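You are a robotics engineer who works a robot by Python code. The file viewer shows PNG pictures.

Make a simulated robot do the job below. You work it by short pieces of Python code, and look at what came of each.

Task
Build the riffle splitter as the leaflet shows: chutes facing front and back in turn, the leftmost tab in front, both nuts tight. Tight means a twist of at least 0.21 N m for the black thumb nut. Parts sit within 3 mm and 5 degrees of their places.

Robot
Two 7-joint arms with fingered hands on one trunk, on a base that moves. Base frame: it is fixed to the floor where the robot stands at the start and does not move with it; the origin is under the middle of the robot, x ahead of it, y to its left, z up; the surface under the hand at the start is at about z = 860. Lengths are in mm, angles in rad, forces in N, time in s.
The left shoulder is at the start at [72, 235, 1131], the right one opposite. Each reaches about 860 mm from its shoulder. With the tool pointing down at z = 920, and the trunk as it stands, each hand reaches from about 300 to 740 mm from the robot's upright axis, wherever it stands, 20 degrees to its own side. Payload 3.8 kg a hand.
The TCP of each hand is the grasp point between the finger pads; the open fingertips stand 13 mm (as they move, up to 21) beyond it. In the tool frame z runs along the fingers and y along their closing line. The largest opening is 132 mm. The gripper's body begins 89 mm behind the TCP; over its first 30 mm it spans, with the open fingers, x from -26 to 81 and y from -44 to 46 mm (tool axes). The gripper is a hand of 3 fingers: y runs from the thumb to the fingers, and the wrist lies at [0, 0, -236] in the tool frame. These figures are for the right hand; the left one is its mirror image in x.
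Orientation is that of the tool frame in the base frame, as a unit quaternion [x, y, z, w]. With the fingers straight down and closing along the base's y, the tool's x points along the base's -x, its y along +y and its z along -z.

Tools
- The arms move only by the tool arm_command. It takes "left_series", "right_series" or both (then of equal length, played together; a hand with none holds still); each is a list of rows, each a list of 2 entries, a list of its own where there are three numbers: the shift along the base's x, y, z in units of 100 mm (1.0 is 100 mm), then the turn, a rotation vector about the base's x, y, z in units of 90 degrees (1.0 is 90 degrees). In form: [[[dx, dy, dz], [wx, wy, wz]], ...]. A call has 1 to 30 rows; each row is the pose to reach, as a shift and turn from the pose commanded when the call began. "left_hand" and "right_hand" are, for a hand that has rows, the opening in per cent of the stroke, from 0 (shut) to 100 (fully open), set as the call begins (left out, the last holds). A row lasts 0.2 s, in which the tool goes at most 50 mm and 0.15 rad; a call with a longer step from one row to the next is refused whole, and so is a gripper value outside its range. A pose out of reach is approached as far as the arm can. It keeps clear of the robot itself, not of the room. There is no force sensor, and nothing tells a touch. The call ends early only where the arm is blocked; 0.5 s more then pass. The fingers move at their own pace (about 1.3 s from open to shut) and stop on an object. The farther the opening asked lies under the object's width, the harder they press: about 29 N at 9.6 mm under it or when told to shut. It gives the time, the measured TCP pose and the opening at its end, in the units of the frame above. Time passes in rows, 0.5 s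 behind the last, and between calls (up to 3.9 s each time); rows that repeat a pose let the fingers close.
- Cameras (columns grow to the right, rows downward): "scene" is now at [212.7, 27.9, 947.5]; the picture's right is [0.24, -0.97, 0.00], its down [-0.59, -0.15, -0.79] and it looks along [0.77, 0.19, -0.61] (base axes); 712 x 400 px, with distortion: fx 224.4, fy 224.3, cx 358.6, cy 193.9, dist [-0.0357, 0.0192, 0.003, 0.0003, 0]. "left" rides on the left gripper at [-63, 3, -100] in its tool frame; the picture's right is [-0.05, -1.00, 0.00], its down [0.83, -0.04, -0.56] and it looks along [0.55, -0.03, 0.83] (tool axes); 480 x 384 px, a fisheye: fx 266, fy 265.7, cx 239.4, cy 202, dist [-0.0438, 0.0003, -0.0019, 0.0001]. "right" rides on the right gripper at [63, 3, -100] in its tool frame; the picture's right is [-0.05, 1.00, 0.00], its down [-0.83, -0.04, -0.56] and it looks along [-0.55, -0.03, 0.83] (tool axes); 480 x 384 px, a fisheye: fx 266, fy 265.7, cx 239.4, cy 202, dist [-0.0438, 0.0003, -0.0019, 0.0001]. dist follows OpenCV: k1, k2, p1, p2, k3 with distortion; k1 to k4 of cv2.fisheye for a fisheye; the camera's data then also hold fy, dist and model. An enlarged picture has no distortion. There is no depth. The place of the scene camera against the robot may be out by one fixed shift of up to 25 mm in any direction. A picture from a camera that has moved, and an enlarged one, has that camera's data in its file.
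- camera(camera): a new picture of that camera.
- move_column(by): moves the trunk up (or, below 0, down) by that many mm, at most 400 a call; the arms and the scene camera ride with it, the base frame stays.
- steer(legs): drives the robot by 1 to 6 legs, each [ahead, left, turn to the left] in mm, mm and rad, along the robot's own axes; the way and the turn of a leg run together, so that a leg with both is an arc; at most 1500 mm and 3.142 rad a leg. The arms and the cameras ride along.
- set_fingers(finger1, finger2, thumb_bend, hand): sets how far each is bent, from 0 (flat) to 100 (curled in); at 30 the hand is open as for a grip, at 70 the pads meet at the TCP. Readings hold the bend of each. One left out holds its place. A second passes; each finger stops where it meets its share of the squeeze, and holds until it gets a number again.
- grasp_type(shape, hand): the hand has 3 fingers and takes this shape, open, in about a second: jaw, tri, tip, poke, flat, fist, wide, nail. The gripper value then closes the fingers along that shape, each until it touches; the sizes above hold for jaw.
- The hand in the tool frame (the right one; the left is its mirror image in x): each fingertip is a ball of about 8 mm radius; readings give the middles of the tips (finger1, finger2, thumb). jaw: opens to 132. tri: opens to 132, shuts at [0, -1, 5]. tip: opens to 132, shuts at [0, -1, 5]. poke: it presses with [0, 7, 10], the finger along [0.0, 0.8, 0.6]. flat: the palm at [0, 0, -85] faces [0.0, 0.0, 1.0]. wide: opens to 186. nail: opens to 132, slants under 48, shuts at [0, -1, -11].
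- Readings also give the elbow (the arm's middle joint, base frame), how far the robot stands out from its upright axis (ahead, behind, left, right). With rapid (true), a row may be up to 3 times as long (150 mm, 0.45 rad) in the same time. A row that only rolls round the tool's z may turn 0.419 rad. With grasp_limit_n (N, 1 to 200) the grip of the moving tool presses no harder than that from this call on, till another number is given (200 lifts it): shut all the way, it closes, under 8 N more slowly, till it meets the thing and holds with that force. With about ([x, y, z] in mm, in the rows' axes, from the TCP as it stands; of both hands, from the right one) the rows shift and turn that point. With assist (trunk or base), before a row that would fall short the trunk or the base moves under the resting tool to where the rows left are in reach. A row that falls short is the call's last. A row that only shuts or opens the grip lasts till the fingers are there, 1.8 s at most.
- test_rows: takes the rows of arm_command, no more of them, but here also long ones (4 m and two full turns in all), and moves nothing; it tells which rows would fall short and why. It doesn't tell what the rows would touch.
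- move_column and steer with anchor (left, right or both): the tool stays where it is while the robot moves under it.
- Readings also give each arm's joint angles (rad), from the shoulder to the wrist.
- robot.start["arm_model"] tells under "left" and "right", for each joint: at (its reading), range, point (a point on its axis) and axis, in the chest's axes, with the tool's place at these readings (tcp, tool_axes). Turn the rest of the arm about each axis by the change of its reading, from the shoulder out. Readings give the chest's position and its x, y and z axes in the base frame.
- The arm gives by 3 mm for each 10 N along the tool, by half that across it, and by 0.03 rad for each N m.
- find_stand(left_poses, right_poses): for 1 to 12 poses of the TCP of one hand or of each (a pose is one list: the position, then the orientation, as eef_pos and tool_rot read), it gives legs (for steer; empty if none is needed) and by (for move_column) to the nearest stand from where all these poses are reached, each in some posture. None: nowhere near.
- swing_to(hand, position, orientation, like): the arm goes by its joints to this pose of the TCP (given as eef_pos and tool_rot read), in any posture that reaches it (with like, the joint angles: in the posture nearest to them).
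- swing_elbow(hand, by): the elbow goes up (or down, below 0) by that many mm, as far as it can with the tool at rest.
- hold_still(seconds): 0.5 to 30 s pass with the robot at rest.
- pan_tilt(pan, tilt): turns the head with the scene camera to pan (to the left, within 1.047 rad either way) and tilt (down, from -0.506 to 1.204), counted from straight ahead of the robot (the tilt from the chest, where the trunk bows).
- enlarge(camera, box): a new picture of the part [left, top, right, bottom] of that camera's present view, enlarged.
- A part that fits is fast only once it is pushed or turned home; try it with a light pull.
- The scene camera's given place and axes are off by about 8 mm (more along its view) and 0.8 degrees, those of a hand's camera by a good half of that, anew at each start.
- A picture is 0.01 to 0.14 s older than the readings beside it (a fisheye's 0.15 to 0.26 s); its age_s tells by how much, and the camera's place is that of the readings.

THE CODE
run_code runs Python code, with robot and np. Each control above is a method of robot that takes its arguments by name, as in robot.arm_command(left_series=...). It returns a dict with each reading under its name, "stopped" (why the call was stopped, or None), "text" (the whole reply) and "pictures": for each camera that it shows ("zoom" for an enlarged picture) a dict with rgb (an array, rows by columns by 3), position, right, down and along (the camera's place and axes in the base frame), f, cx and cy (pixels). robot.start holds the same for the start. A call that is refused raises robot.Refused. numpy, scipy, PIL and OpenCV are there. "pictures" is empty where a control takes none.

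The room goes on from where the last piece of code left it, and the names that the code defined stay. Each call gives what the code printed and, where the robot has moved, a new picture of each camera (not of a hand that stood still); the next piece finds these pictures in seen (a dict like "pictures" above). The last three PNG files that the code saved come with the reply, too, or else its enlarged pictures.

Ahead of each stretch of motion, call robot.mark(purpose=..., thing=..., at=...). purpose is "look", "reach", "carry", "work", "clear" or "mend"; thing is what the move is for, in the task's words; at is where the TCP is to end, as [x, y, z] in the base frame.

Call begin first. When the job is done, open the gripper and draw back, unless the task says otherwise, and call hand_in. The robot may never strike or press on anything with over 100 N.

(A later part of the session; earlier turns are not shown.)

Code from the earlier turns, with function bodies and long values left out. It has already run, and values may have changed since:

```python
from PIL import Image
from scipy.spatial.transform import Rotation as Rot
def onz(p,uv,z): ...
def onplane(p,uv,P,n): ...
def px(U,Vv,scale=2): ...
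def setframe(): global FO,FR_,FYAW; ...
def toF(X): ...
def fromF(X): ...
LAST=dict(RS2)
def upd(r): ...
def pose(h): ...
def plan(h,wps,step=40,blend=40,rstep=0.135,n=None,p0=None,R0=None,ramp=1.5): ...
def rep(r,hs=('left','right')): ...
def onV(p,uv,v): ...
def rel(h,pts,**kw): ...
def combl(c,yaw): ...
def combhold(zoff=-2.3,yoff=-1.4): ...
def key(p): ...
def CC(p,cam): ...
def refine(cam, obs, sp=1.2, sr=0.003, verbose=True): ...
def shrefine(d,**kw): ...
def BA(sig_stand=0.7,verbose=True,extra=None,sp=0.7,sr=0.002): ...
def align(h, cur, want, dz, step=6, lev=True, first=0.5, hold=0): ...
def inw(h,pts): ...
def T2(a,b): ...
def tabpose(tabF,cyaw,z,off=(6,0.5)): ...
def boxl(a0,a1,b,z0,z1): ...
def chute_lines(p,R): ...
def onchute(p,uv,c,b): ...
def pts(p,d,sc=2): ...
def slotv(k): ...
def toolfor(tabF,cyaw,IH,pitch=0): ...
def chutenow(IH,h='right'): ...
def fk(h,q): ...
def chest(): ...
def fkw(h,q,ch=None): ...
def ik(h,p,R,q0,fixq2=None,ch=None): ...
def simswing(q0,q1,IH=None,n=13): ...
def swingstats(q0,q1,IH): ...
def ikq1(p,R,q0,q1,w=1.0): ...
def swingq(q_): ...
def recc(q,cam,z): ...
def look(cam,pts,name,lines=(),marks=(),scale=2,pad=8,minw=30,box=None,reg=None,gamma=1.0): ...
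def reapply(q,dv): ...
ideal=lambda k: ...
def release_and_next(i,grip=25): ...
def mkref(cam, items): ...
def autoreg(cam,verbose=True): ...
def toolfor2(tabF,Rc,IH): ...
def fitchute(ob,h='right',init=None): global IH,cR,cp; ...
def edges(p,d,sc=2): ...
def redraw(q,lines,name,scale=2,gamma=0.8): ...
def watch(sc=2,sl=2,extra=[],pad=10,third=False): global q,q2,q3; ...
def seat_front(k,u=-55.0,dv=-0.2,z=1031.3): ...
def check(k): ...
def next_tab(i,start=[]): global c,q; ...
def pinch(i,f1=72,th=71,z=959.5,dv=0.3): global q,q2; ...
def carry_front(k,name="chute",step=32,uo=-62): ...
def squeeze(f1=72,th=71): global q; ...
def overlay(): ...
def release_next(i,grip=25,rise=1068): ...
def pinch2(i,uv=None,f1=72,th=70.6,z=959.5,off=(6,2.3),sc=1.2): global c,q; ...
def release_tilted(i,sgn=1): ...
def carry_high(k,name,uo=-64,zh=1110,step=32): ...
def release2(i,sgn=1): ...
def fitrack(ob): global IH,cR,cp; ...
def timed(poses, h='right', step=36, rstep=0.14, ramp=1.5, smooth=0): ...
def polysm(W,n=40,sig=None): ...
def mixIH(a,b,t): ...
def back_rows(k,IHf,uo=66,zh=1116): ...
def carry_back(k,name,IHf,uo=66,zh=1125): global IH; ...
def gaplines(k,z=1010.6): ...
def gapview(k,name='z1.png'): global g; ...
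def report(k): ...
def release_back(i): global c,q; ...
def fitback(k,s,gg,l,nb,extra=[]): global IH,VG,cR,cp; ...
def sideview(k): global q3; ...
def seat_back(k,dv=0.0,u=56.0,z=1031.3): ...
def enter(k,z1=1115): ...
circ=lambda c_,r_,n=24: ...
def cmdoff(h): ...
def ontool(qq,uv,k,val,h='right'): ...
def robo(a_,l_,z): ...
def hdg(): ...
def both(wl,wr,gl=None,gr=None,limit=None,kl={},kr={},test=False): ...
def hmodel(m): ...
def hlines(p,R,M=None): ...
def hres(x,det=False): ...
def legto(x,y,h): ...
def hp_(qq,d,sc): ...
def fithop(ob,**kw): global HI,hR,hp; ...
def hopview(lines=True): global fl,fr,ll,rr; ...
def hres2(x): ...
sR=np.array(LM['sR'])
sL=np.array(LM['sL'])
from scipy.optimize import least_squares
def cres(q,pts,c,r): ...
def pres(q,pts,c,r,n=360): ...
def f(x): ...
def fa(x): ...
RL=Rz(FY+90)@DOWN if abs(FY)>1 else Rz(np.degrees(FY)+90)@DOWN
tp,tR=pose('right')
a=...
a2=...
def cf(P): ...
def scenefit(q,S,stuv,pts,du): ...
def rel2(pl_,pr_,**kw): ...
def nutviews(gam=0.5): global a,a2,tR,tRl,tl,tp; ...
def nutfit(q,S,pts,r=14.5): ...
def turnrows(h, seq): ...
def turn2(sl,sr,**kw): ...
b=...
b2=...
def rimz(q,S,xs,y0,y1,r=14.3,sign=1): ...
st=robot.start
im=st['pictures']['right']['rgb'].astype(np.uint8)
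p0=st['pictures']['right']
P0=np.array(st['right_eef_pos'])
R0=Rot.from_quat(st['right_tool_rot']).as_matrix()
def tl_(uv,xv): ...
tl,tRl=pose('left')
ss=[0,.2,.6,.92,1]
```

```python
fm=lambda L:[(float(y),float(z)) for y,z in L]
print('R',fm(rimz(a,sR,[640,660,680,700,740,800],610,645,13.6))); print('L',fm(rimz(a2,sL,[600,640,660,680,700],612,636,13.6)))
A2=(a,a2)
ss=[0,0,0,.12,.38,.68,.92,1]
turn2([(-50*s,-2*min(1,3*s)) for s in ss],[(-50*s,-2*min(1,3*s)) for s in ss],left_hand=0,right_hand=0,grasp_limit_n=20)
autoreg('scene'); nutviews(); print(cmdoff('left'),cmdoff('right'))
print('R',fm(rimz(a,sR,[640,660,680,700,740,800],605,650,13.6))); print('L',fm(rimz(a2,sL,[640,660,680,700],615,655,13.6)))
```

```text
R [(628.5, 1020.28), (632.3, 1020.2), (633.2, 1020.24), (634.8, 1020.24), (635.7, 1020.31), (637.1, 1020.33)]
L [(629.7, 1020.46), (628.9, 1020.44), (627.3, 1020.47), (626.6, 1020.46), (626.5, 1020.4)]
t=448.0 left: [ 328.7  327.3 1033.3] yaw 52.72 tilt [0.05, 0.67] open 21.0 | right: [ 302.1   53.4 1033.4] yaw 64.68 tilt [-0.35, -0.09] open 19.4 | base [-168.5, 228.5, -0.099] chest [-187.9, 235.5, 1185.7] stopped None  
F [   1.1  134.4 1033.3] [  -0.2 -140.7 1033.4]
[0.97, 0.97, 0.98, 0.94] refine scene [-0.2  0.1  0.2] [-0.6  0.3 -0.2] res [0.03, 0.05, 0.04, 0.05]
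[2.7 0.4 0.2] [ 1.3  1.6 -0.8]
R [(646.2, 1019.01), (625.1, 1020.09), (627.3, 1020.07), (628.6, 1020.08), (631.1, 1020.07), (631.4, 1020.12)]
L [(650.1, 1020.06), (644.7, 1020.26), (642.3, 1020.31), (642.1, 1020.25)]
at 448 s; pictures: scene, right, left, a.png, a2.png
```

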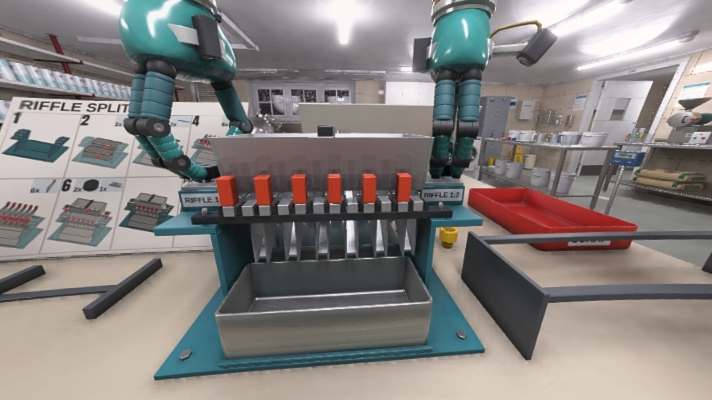

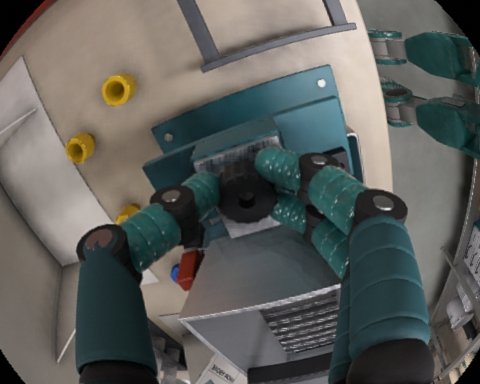

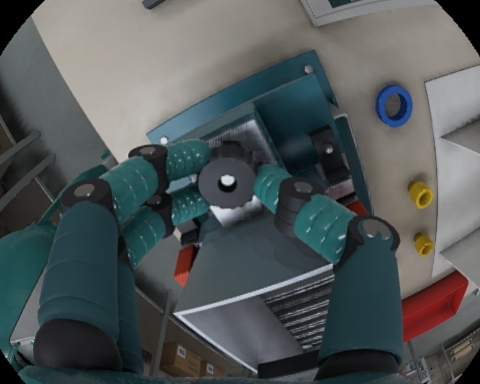

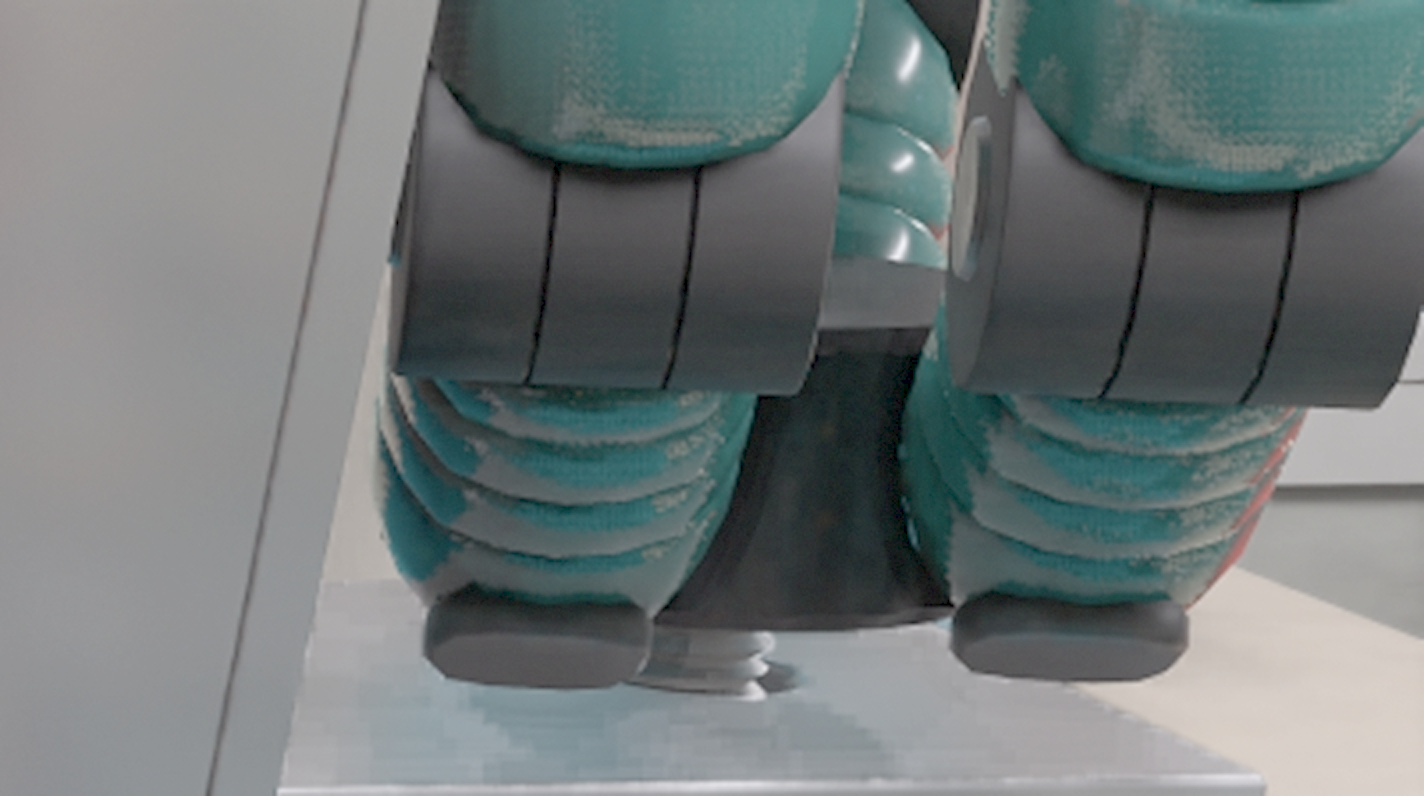

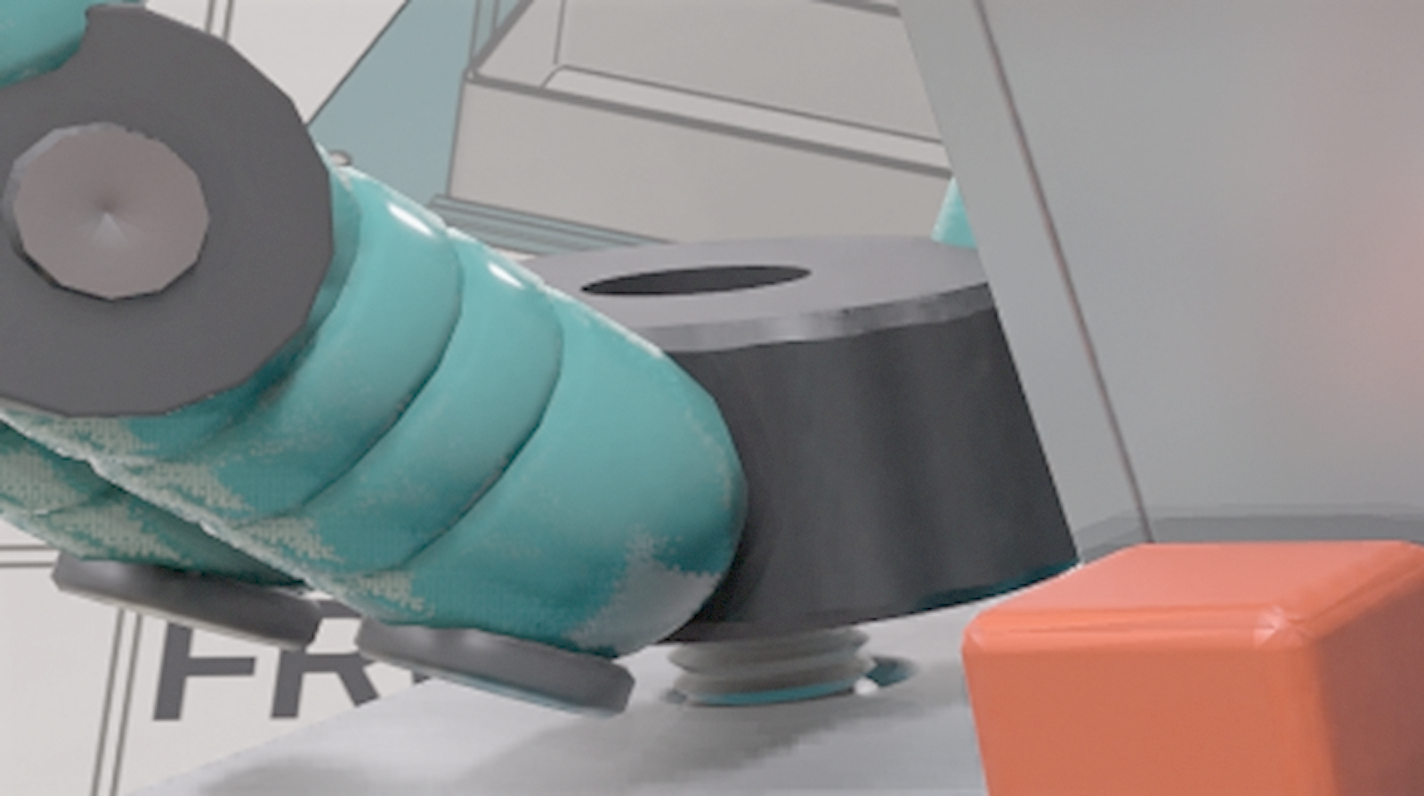

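```python
def cmdpos(h): return pose(h)[0]+cmdoff(h)
print(toF(cmdpos('left')),toF(cmdpos('right')))
print('nut top left',onplane(a2,px(696,280),sL,a2['along'])-sL+sL, 'right',onplane(A2[0],px(731,286),sR,a['along']))
def rows_from(h,wps,n,**kw):
    return plan(h,wps,n=n,p0=cmdpos(h),R0=pose(h)[1],**kw)
SC={'right':np.array([0.4,-136.8]),'left':np.array([0.9,135.2])}
up1={h:fromF([SC[h][0]-2,SC[h][1]+(-1.7 if h=='right' else 1.7),1058]) for h in SC}
ov={h:fromF([SC[h][0]-65,SC[h][1],1049]) for h in SC}
T={h:rows_from(h,[(up1[h],RL),(ov[h]+[0,0,9],RL),(ov[h],RL)],12) for h in SC}
print(robot.test_rows(left_series=T['left'],right_series=T['right'])['text'][:800])
```

```text
[   3.7  135.1 1033.5] [   1.  -139.  1032.6]
nut top left [ 329.5  329.9 1033.9] right [ 304.2   56.9 1034. ]
every row is in reach
left fingertips at the last pose, as now bent (base frame): [[246.0, 348.0, 1044.0], [245.0, 324.0, 1044.0], [280.0, 333.0, 1046.0]]
right fingertips at the last pose, as now bent (base frame): [[225.0, 53.0, 1045.0], [222.0, 77.0, 1044.0], [256.0, 62.0, 1046.0]]
at 448 s; pictures: scene
```

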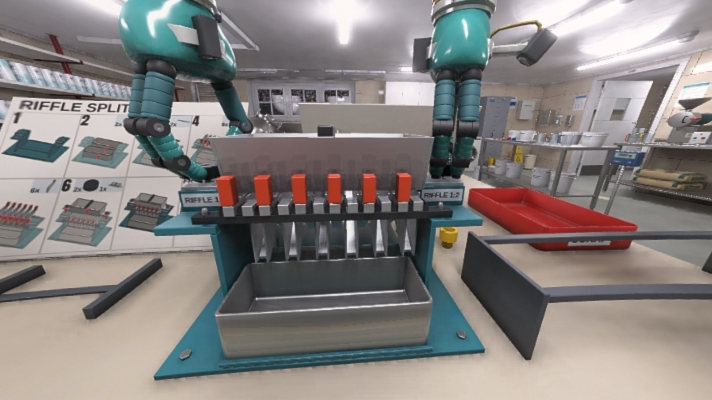

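```python
robot.mark(purpose='reach',thing='top faces of the black thumb nuts',at=(ov['right']+[0,0,1.5]).round(1).tolist())
def rowsto(h,seq):
    # seq: (fraction of xy, z abs, fraction of turn)
    p=cmdpos(h); R=pose(h)[1]; w=Rot.from_matrix(RL@R.T).as_rotvec(); d=up1[h]-p
    return [[(np.r_[d[:2]*f,d[2]*g]/100).round(5).tolist(),(w*k/(np.pi/2)).round(5).tolist()] for f,g,k in seq]
seq=[(0,0,0),(.15,.15,.15),(.42,.42,.4),(.68,.7,.65),(.9,.9,.88),(1,1,1)]
r=upd(robot.arm_command(left_series=rowsto('left',seq),right_series=rowsto('right',seq),left_hand=22,right_hand=22)); rep(r)
def lin(h,tgt,seq):
    d=tgt-cmdpos(h); return [[(np.r_[d[:2]*f,d[2]*g]/100).round(5).tolist(),[0,0,0]] for f,g in seq]
seq=[(.14,0),(.36,0),(.58,0),(.78,.1),(.93,.4),(1,.8),(1,1)]
r=upd(robot.arm_command(left_series=lin('left',ov['left']+[0,0,1.5],seq),right_series=lin('right',ov['right']+[0,0,1.5],seq),left_hand=100,right_hand=100)); rep(r)
print(LAST['left_fingertips'],LAST['right_fingertips'])
autoreg('scene')
def topviews(gam=0.6):
    global a,a2,b,b2,tp,tl,tR,tRl
    tp,tR=pose('right'); tl,tRl=pose('left')
    a=look('scene',[sR+np.array([0,0,-16]),sR+np.array([0,0,22]),sR+np.array([0,22,0]),sR-np.array([0,22,0])],None,pad=2,gamma=gam)
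    a2=look('scene',[sL+np.array([0,0,-16]),sL+np.array([0,0,22]),sL+np.array([0,22,0]),sL-np.array([0,22,0])],None,pad=2,gamma=gam)
    b=look('right',circ(sR+[0,0,4],24,8),None,pad=2,gamma=gam); b2=look('left',circ(sL+[0,0,4],24,8),None,pad=2,gamma=gam)
    Image.fromarray(a['im']).save('a.png'); Image.fromarray(a2['im']).save('a2.png')
    H=max(b['im'].shape[0],b2['im'].shape[0]); Image.fromarray(np.hstack([np.pad(q['im'],((0,H-q['im'].shape[0]),(0,0),(0,0))) for q in (b2,b)])).save('b.png')
topviews()
```

```text
t=450.4 left: [ 327.   328.1 1059.1] yaw 84.89 tilt [0.49, -0.02] open 28.2 | right: [ 301.    56.8 1057.7] yaw 84.89 tilt [-0.08, 0.08] open 29.2 | base [-168.5, 228.5, -0.099] chest [-187.4, 235.3, 1183.7] stopped None  
t=452.1 left: [ 262.9  334.2 1049.9] yaw 84.89 tilt [0.49, -0.02] open 131.5 | right: [ 237.9   63.7 1050.7] yaw 84.73 tilt [-0.08, 0.08] open 131.4 | base [-168.5, 228.5, -0.099] chest [-187.8, 235.3, 1184.1] stopped None  
[[-12.5, 74.3, 4.6], [11.6, 74.2, 4.7], [-1.0, -75.1, 3.9]] [[12.9, 74.0, 5.5], [-11.9, 74.0, 5.3], [0.3, -75.4, 3.4]]
[0.99, 0.75, 0.98, 0.9] refine scene [-0.3 -0.   0.1] [-0.5  0.   0.1] res [0.03, 0.02, 0.01]
at 452 s; pictures: scene, right, left, a.png, a2.png, b.png
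```

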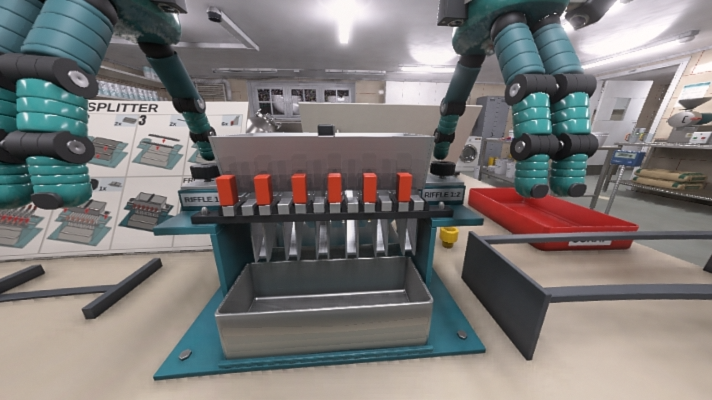

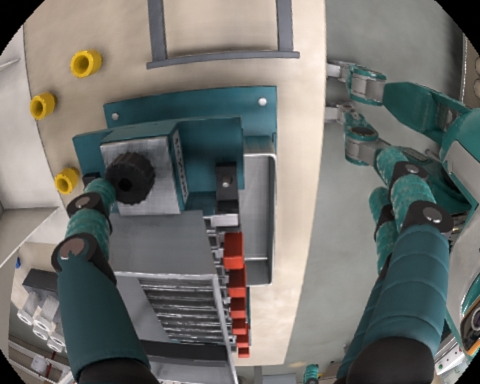

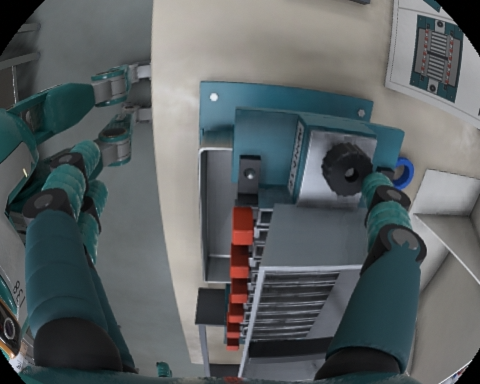

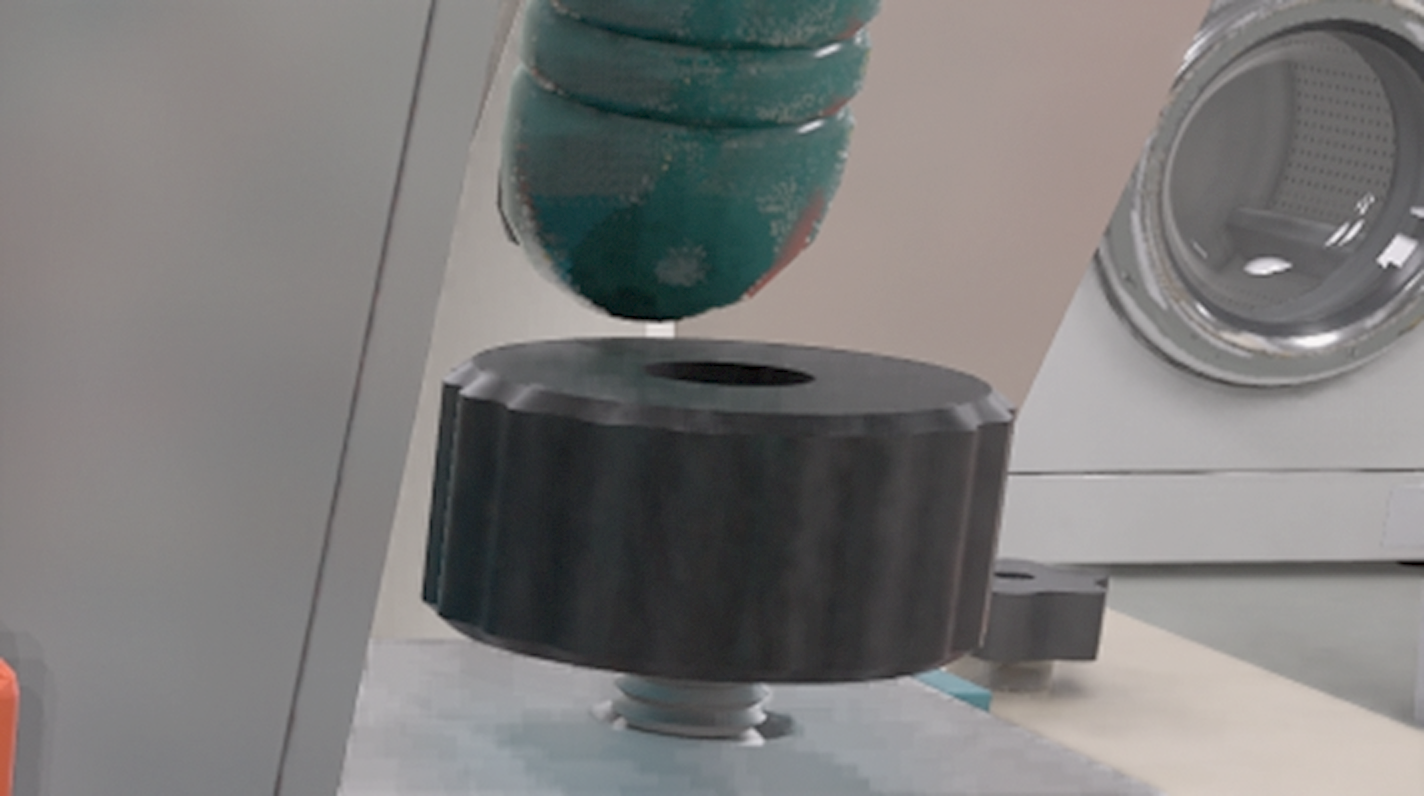

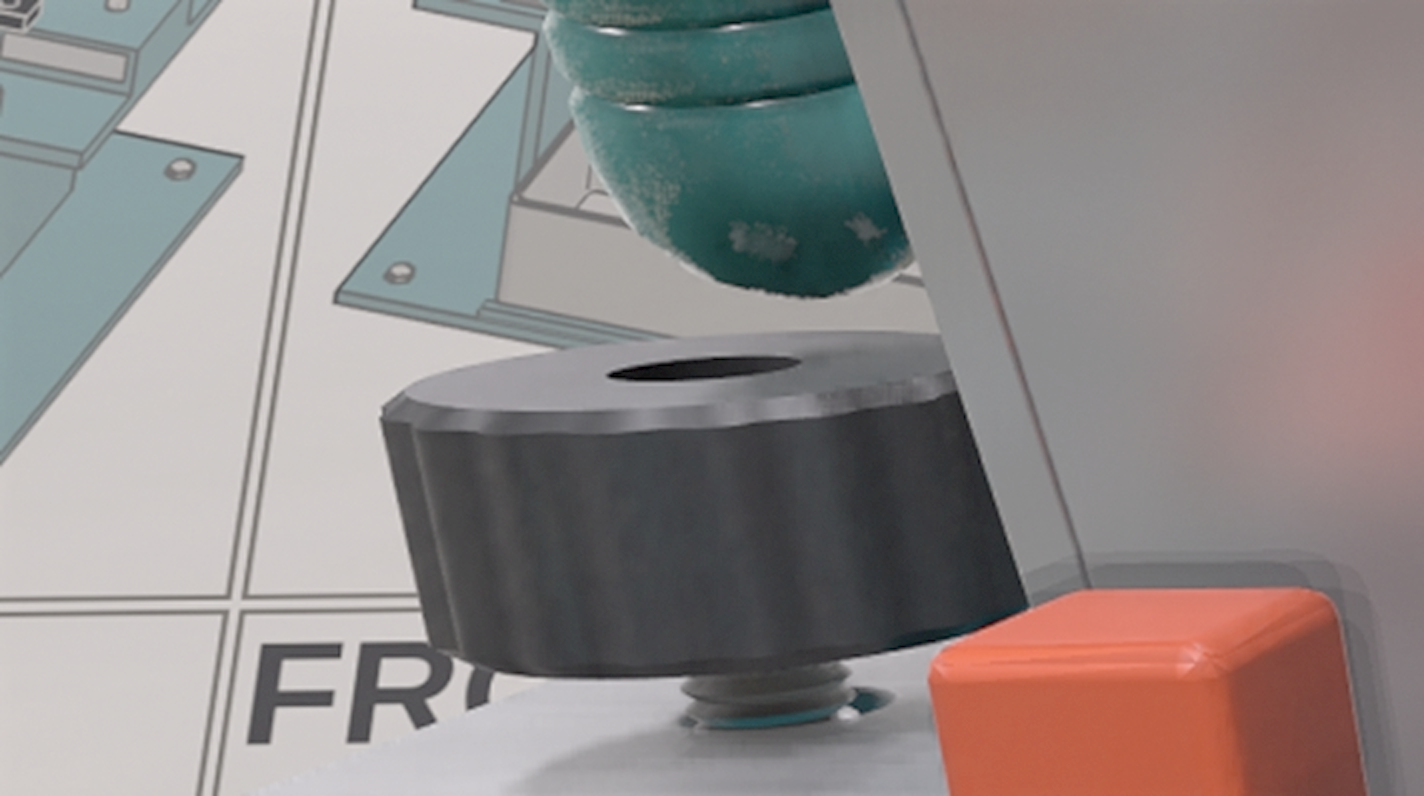

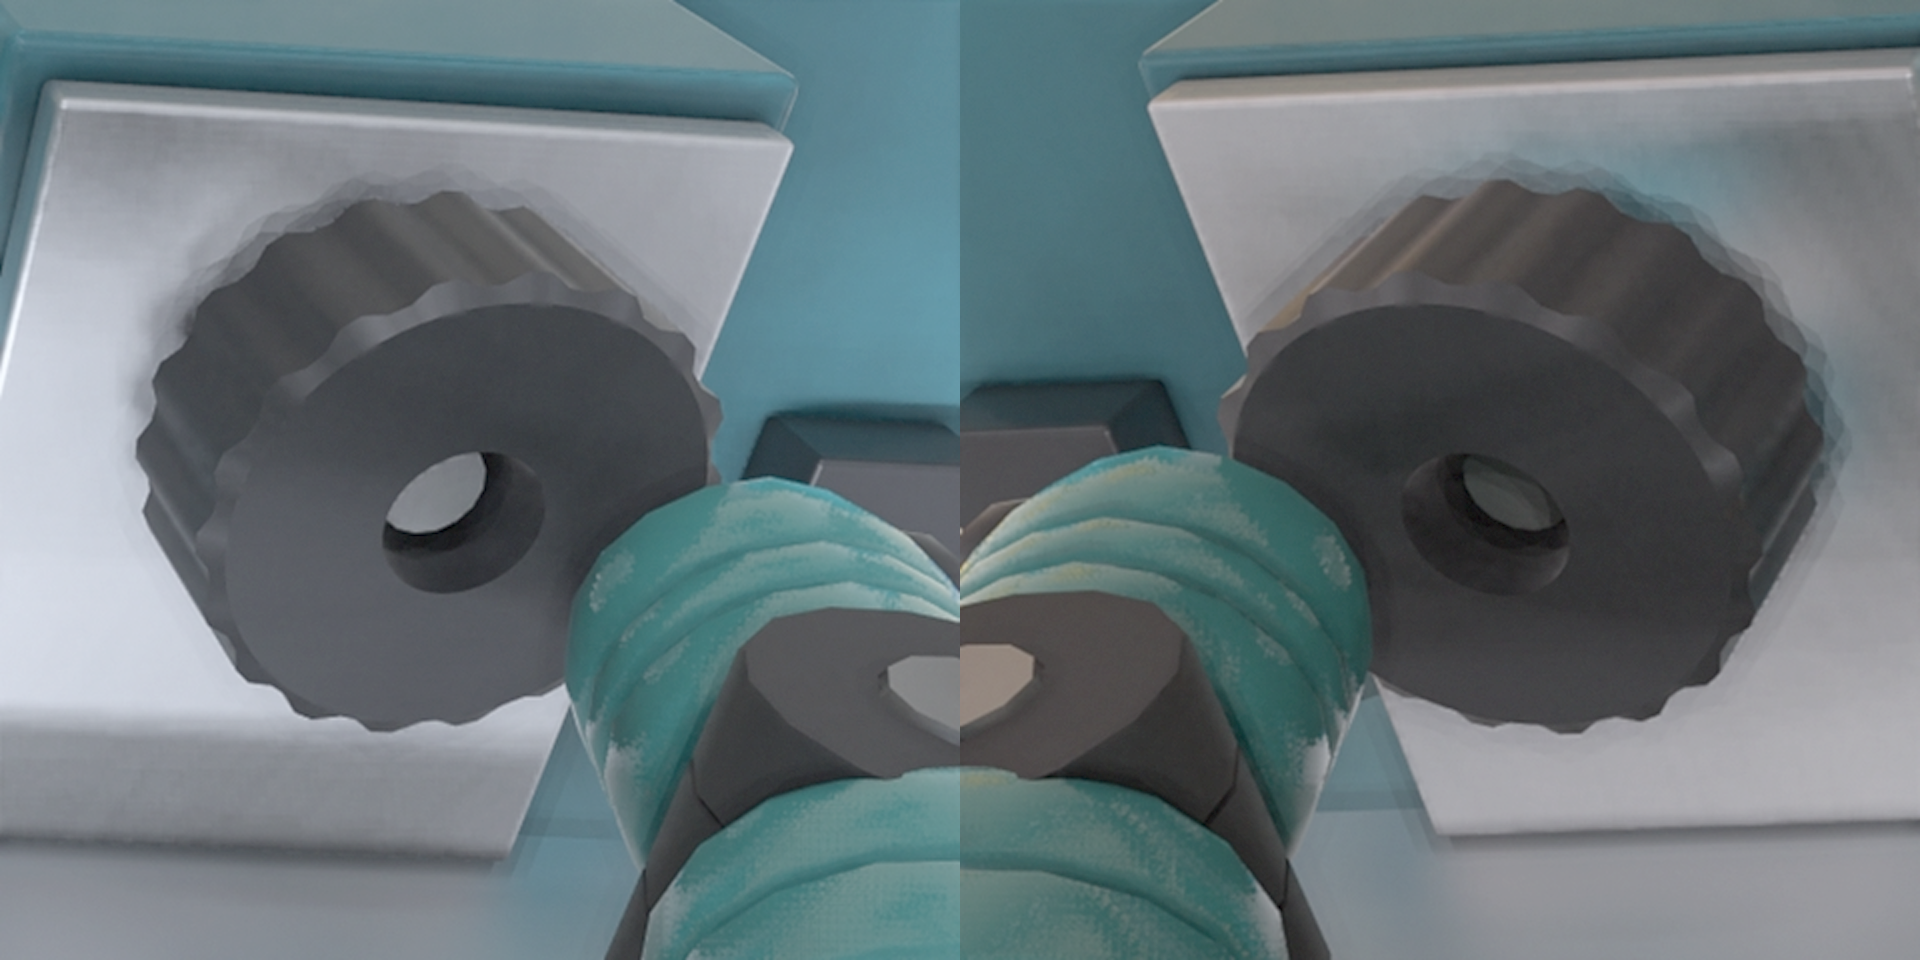

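```python
def dirv(q,uv):
    d=onplane(q,px(*uv),q['position']+q['along']*100,q['along'])-q['position']; return d/np.linalg.norm(d)
def rdist(q,uv,X): return np.linalg.norm(np.cross(X-q['position'],dirv(q,uv)))
def axz(q,uv,S):
    d=dirv(q,uv); e=(S-q['position'])[:2]; t=e@d[:2]/(d[:2]@d[:2]); return q['position']+t*d
for h,qs,qh,S,ps,ph,hs_,hh in (('right',a,b,sR,[(505,190),(530,250),(590,305),(660,321),(745,299),(812,240),(845,160)],[(100,465),(200,447),(290,470),(370,525),(408,595),(411,660)],(730,373),(526,524)),
                       ('left',a2,b2,sL,[(590,160),(635,230),(720,283),(810,298),(885,278)],[(850,505),(770,478),(690,490),(620,535),(575,600),(566,680)],(706,369),(464,522))):
    top=axz(qs,hs_,S); c=np.r_[S[:2],top[2]]; sh=onz(qh,px(*hh),top[2])-c
    f=lambda x: [rdist(qs,p,x[:3])-x[3] for p in ps]+[rdist(qh,p,x[:3]+sh)-x[3] for p in ph]
    s=least_squares(f,np.r_[S+FR_@[9.5,0,16],8]); p,R=pose(h)
    print(h,'nut top',(top-S)@FR_,top[2].round(2),'cam shift',(sh@FR_).round(1),'ball rel',((s.x[:3]-c)@FR_).round(2),'r',s.x[3].round(2),np.round(s.fun,1),'reading',((p+R@np.array(LAST[h+'_fingertips'][2])-c)@FR_).round(1),cmdoff(h))
```

```text
right nut top [-0.  -0.   4.7] 1034.05 cam shift [-1.5 -0.4  0. ] ball rel [11.7 -0.8 10.2] r 8.83 [-0.1 -0.1  0.1  0.2  0.1  0.   0.1  0.1 -0.1 -0.4 -0.2 -0.   0.2] reading [10.1 -0.1 13.1] [ 0.2  0.2 -0. ]
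left nut top [ 0.  -0.1  4.8] 1034.1 cam shift [-0.1  1.1  0. ] ball rel [10.6 -0.5 10.9] r 8.41 [ 0.5  0.3  0.2  0.2  0.1 -0.3 -0.1 -0.2 -0.4 -0.3  0. ] reading [10.   0.2 12.5] [ 1. -1.  0.]
at 452 s; pictures: scene
```

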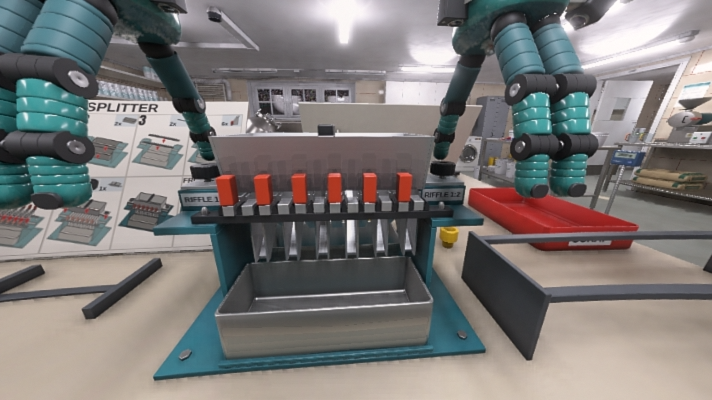

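```python
robot.mark(purpose='work',thing='black thumb nuts (spin them down with a fingertip)',at=(tp+FR_@[-20,0,-6]).round(1).tolist())
RO=9.7
def prof(turns,per,ramp=1.5):
    N=int(np.ceil(turns*per+ramp)); T=turns*per; ta=N-T; vm=T/(N-ta); t=np.arange(1,N+1.)
    s=np.where(t<ta,0.5*vm/ta*t*t,np.where(t>N-ta,T-0.5*vm/ta*(N-t)**2,vm*(t-ta/2))); return s/per
def orbit(c,dz0,ph0,ss,pre=()):
    return list(pre)+[(c[0]+RO*np.cos(2*np.pi*(ph0+s)),c[1]-RO*np.sin(2*np.pi*(ph0+s)),dz0-1.25*s) for s in ss]
ss=prof(1.5,11)
cR=(-12.0,0.6); cL=(-11.3,0.5)
oR=orbit(cR,-3.9,0,ss,[(cR[0]+RO,cR[1],-1.0),(cR[0]+RO,cR[1],-3.5)]); oL=orbit(cL,-5.0,0,ss,[(cL[0]+RO,cL[1],-2.0),(cL[0]+RO,cL[1],-4.6)])
print(len(oR)); rel2(oL,oR); PH=1.5
print(LAST['left_fingertips'],LAST['right_fingertips'],cmdoff('left'),cmdoff('right'))
autoreg('scene'); topviews()
```

```text
20
t=456.6 left: [ 243.5  334.3 1044.6] yaw 84.57 tilt [1.04, -0.29] open 130.5 | right: [ 217.8   64.  1044.9] yaw 84.32 tilt [0.49, -0.02] open 131.8 | base [-168.5, 228.5, -0.099] chest [-188.5, 236.5, 1183.8] stopped None  
F [ -84.4  133.6 1044.6] [ -85.1 -137.9 1044.9]
[[-12.5, 74.3, 4.6], [11.6, 74.2, 4.7], [-0.1, -75.9, 3.6]] [[12.9, 74.0, 5.5], [-11.9, 74.0, 5.3], [-0.1, -76.5, 4.0]] [-0.2  1.8 -1.5] [-1.4  1.6  0.2]
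[0.98, 0.83, 0.98, 0.91] refine scene [-0.3 -0.   0.1] [-0.5 -0.   0.3] res [0.02, 0.01, 0.0, 0.02]
at 457 s; pictures: scene, right, left, a.png, a2.png, b.png
```

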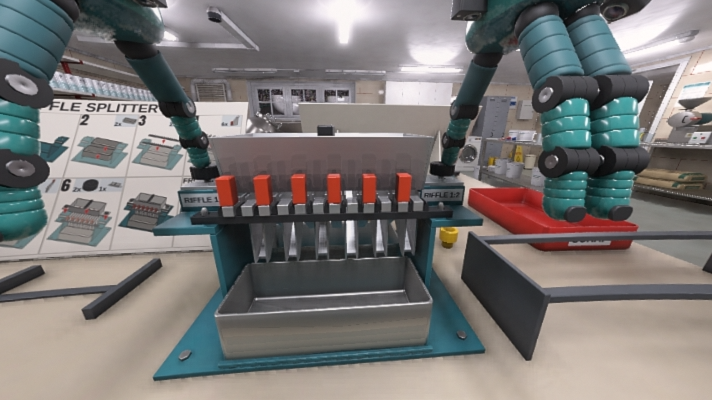

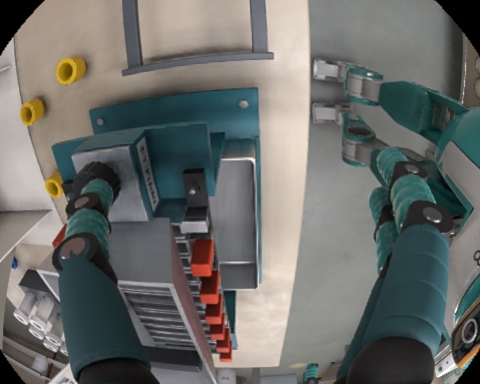

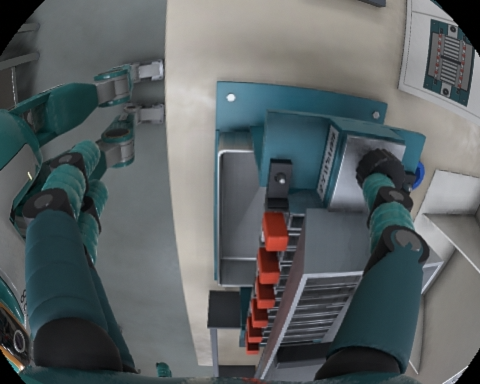

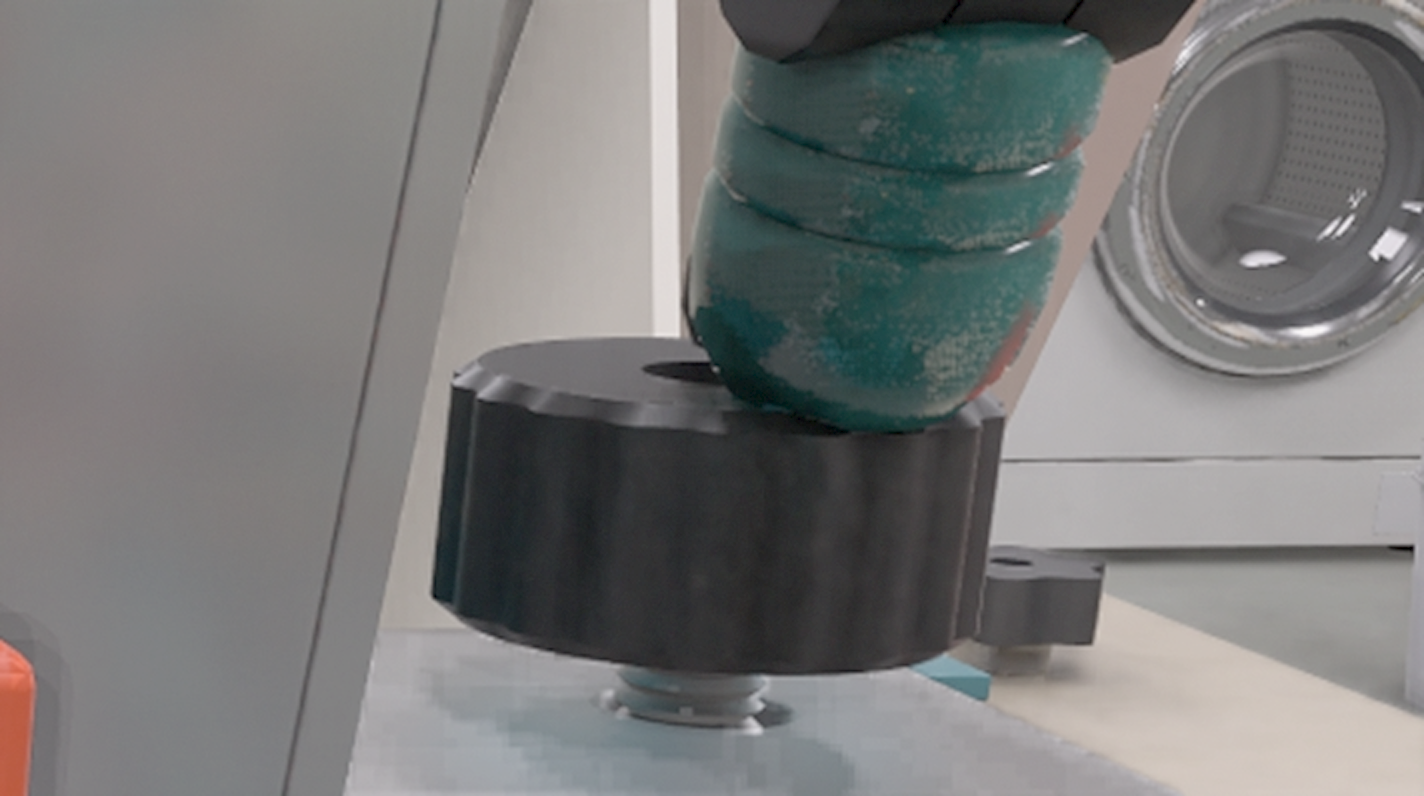

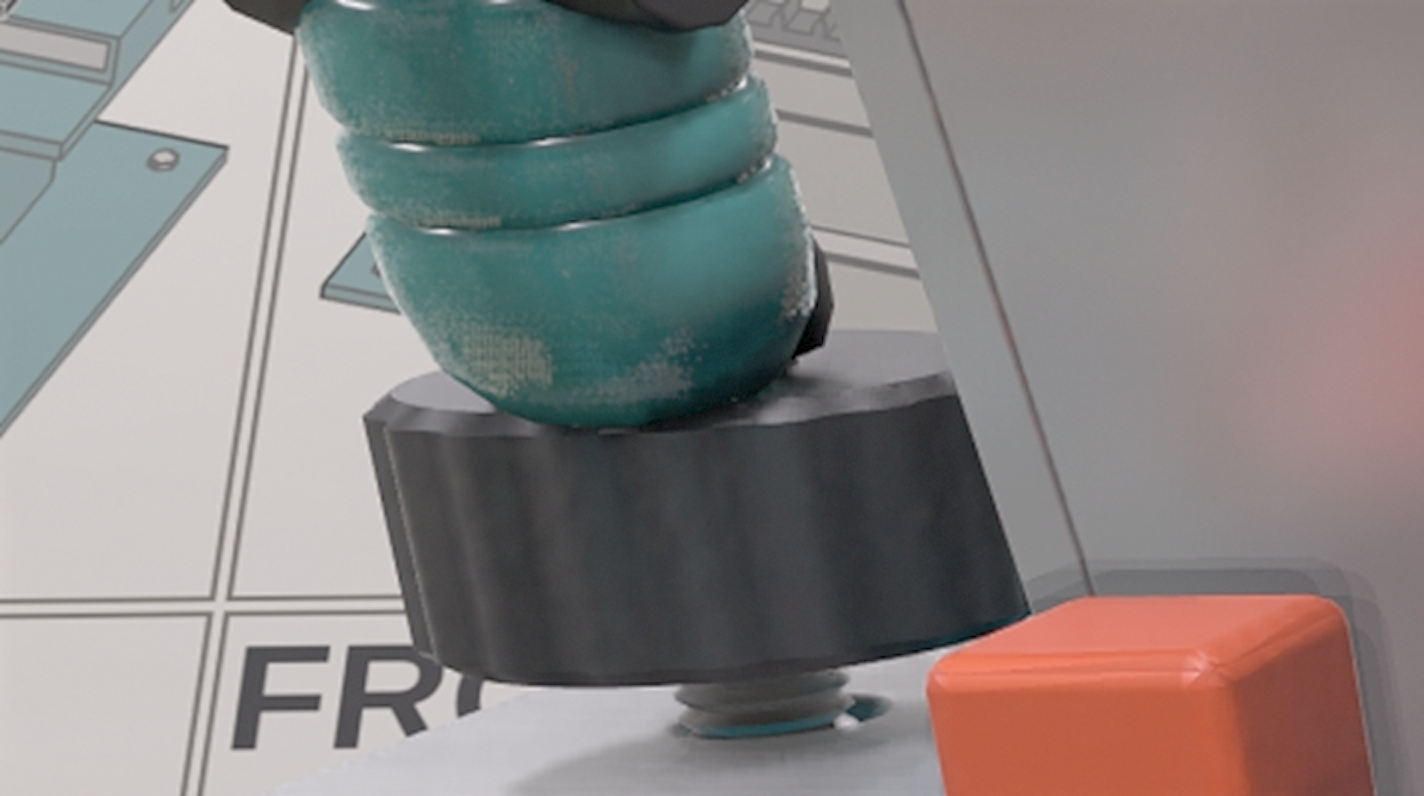

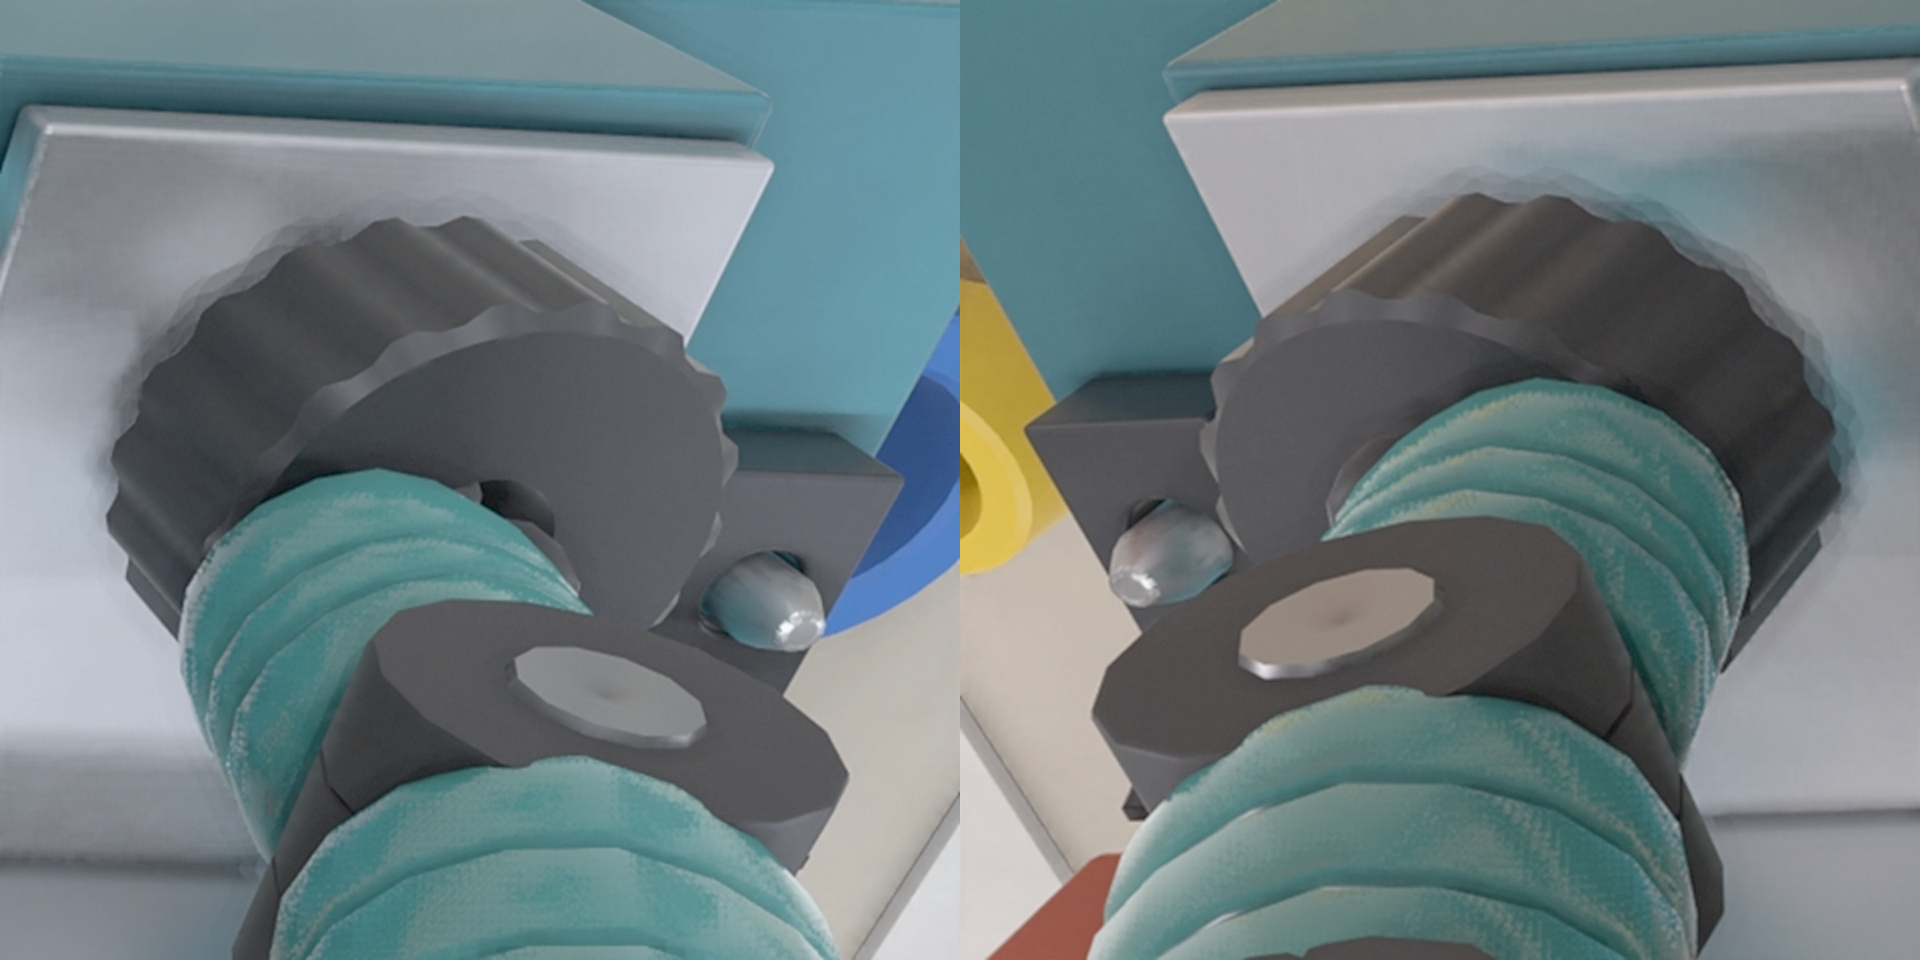

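```python
print('R',fm(rimz(a,sR,[640,660,680,700,740,800],650,685,13.6))); print('L',fm(rimz(a2,sL,[560,600,640,660],670,700,13.6)))
print(axz(a,(728,372),sR))
```

```text
R [(666.5, 1020.05), (668.7, 1020.06), (670.5, 1020.06), (672.6, 1020.03), (674.9, 1020.04), (675.4, 1020.08)]
L [(686.4, 1020.31), (687.3, 1020.26), (686.0, 1020.27), (685.7, 1020.24)]
[ 302.9   57.6 1034. ]
at 457 s; pictures: none, as the robot has not moved
```

```python
def ballfit(h,qs,qh,S,ps,ph,ztop,corner_uv,corner_F):
    c=np.r_[S[:2],ztop]; sh=onz(qh,px(*corner_uv),1015.2)-fromF(corner_F)
    f=lambda x: [rdist(qs,p,x[:3])-8.7 for p in ps]+[rdist(qh,p,x[:3]+sh)-8.7 for p in ph]
    p,R=pose(h); rd=p+R@np.array(LAST[h+'_fingertips'][2])
    s=least_squares(f,rd); print(h,'shift',(sh@FR_).round(1),'ball rel',((s.x-c)@FR_).round(2),np.round(s.fun,1),'reading',((rd-c)@FR_).round(1),'cmd',(cmdoff(h)@FR_).round(1))
ballfit('right',a,b,sR,[(692,270),(705,345),(745,400),(870,431),(960,408),(1015,360),(1050,290)],[(480,415),(570,379),(660,395),(735,440),(778,510),(789,580)],1034.05,(205,119),[21.9,-153.1,1015.2])
ballfit('left',a2,b2,sL,[(385,280),(440,368),(520,417),(610,428),(700,412),(780,375),(812,300)],[(450,485),(380,469),(300,485),(235,528),(195,590),(180,660)],1034.1,(773,166),[22.1,152.2,1015.2])
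```

```text
right shift [-0.  -0.2  0. ] ball rel [-9.6 -2.2  7.1] [-0.1  0.1  0.3 -0.1  0.2  0.2  0.3 -0.3  0.  -0.3 -0.3 -0.3  0.1] reading [-8.8 -1.8  7.5] cmd [-1.6  1.5  0.2]
left shift [ 0.9 -0.4  0. ] ball rel [-9.3 -2.   7.2] [ 0.2  0.2  0.2 -0.2 -0.3  0.4  0.1 -0.1  0.1 -0.  -0.1 -0.2  0.2] reading [-8.5 -2.8  8.3] cmd [-0.4  1.7 -1.5]
at 457 s; pictures: scene
```

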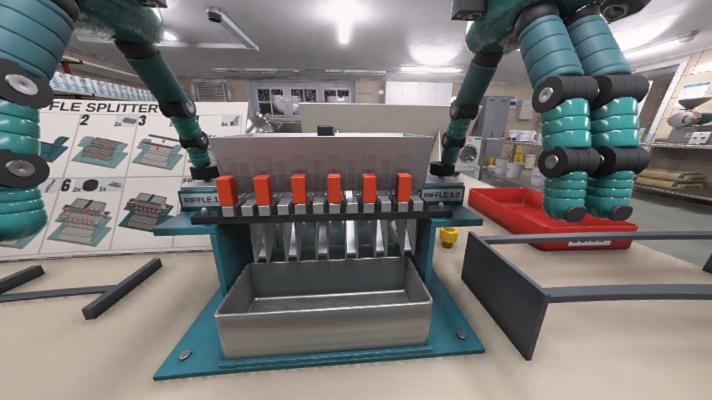

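```python
robot.mark(purpose='work',thing='black thumb nuts (spin them down with a fingertip)',at=(tp+FR_@[-2,0,-6]).round(1).tolist())
RO=10.5; ss=prof(1.0,12)
c=(9.7-1.0,0)
o=lambda dz:orbit(c,dz,0.5,ss,[(-1,0,dz*0.6)])
rel2(o(-5.0),o(-5.5))
print(LAST['left_fingertips'],LAST['right_fingertips'],cmdoff('left'),cmdoff('right'))
autoreg('scene'); topviews()
```

```text
t=460.1 left: [ 242.8  332.4 1041. ] yaw 84.41 tilt [1.93, -0.42] open 131.8 | right: [ 216.7   64.3 1042.8] yaw 84.32 tilt [1.54, 0.0] open 131.8 | base [-168.4, 228.5, -0.099] chest [-186.5, 234.9, 1183.4] stopped None  
F [ -84.9  131.6 1041. ] [ -86.2 -137.7 1042.8]
[[-12.5, 74.3, 4.6], [11.6, 74.2, 4.7], [-0.4, -77.2, 2.9]] [[12.9, 74.0, 5.5], [-11.9, 74.0, 5.3], [0.4, -77.7, 3.2]] [-1.3  3.6 -3.5] [-1.8  2.2 -4.2]
[0.99, 0.83, 0.99, 0.93] refine scene [-0.2 -0.1  0.2] [-0.5  0.1  0.2] res [0.02, 0.02, 0.04, 0.01]
at 460 s; pictures: scene, right, a.png, a2.png, b.png
```

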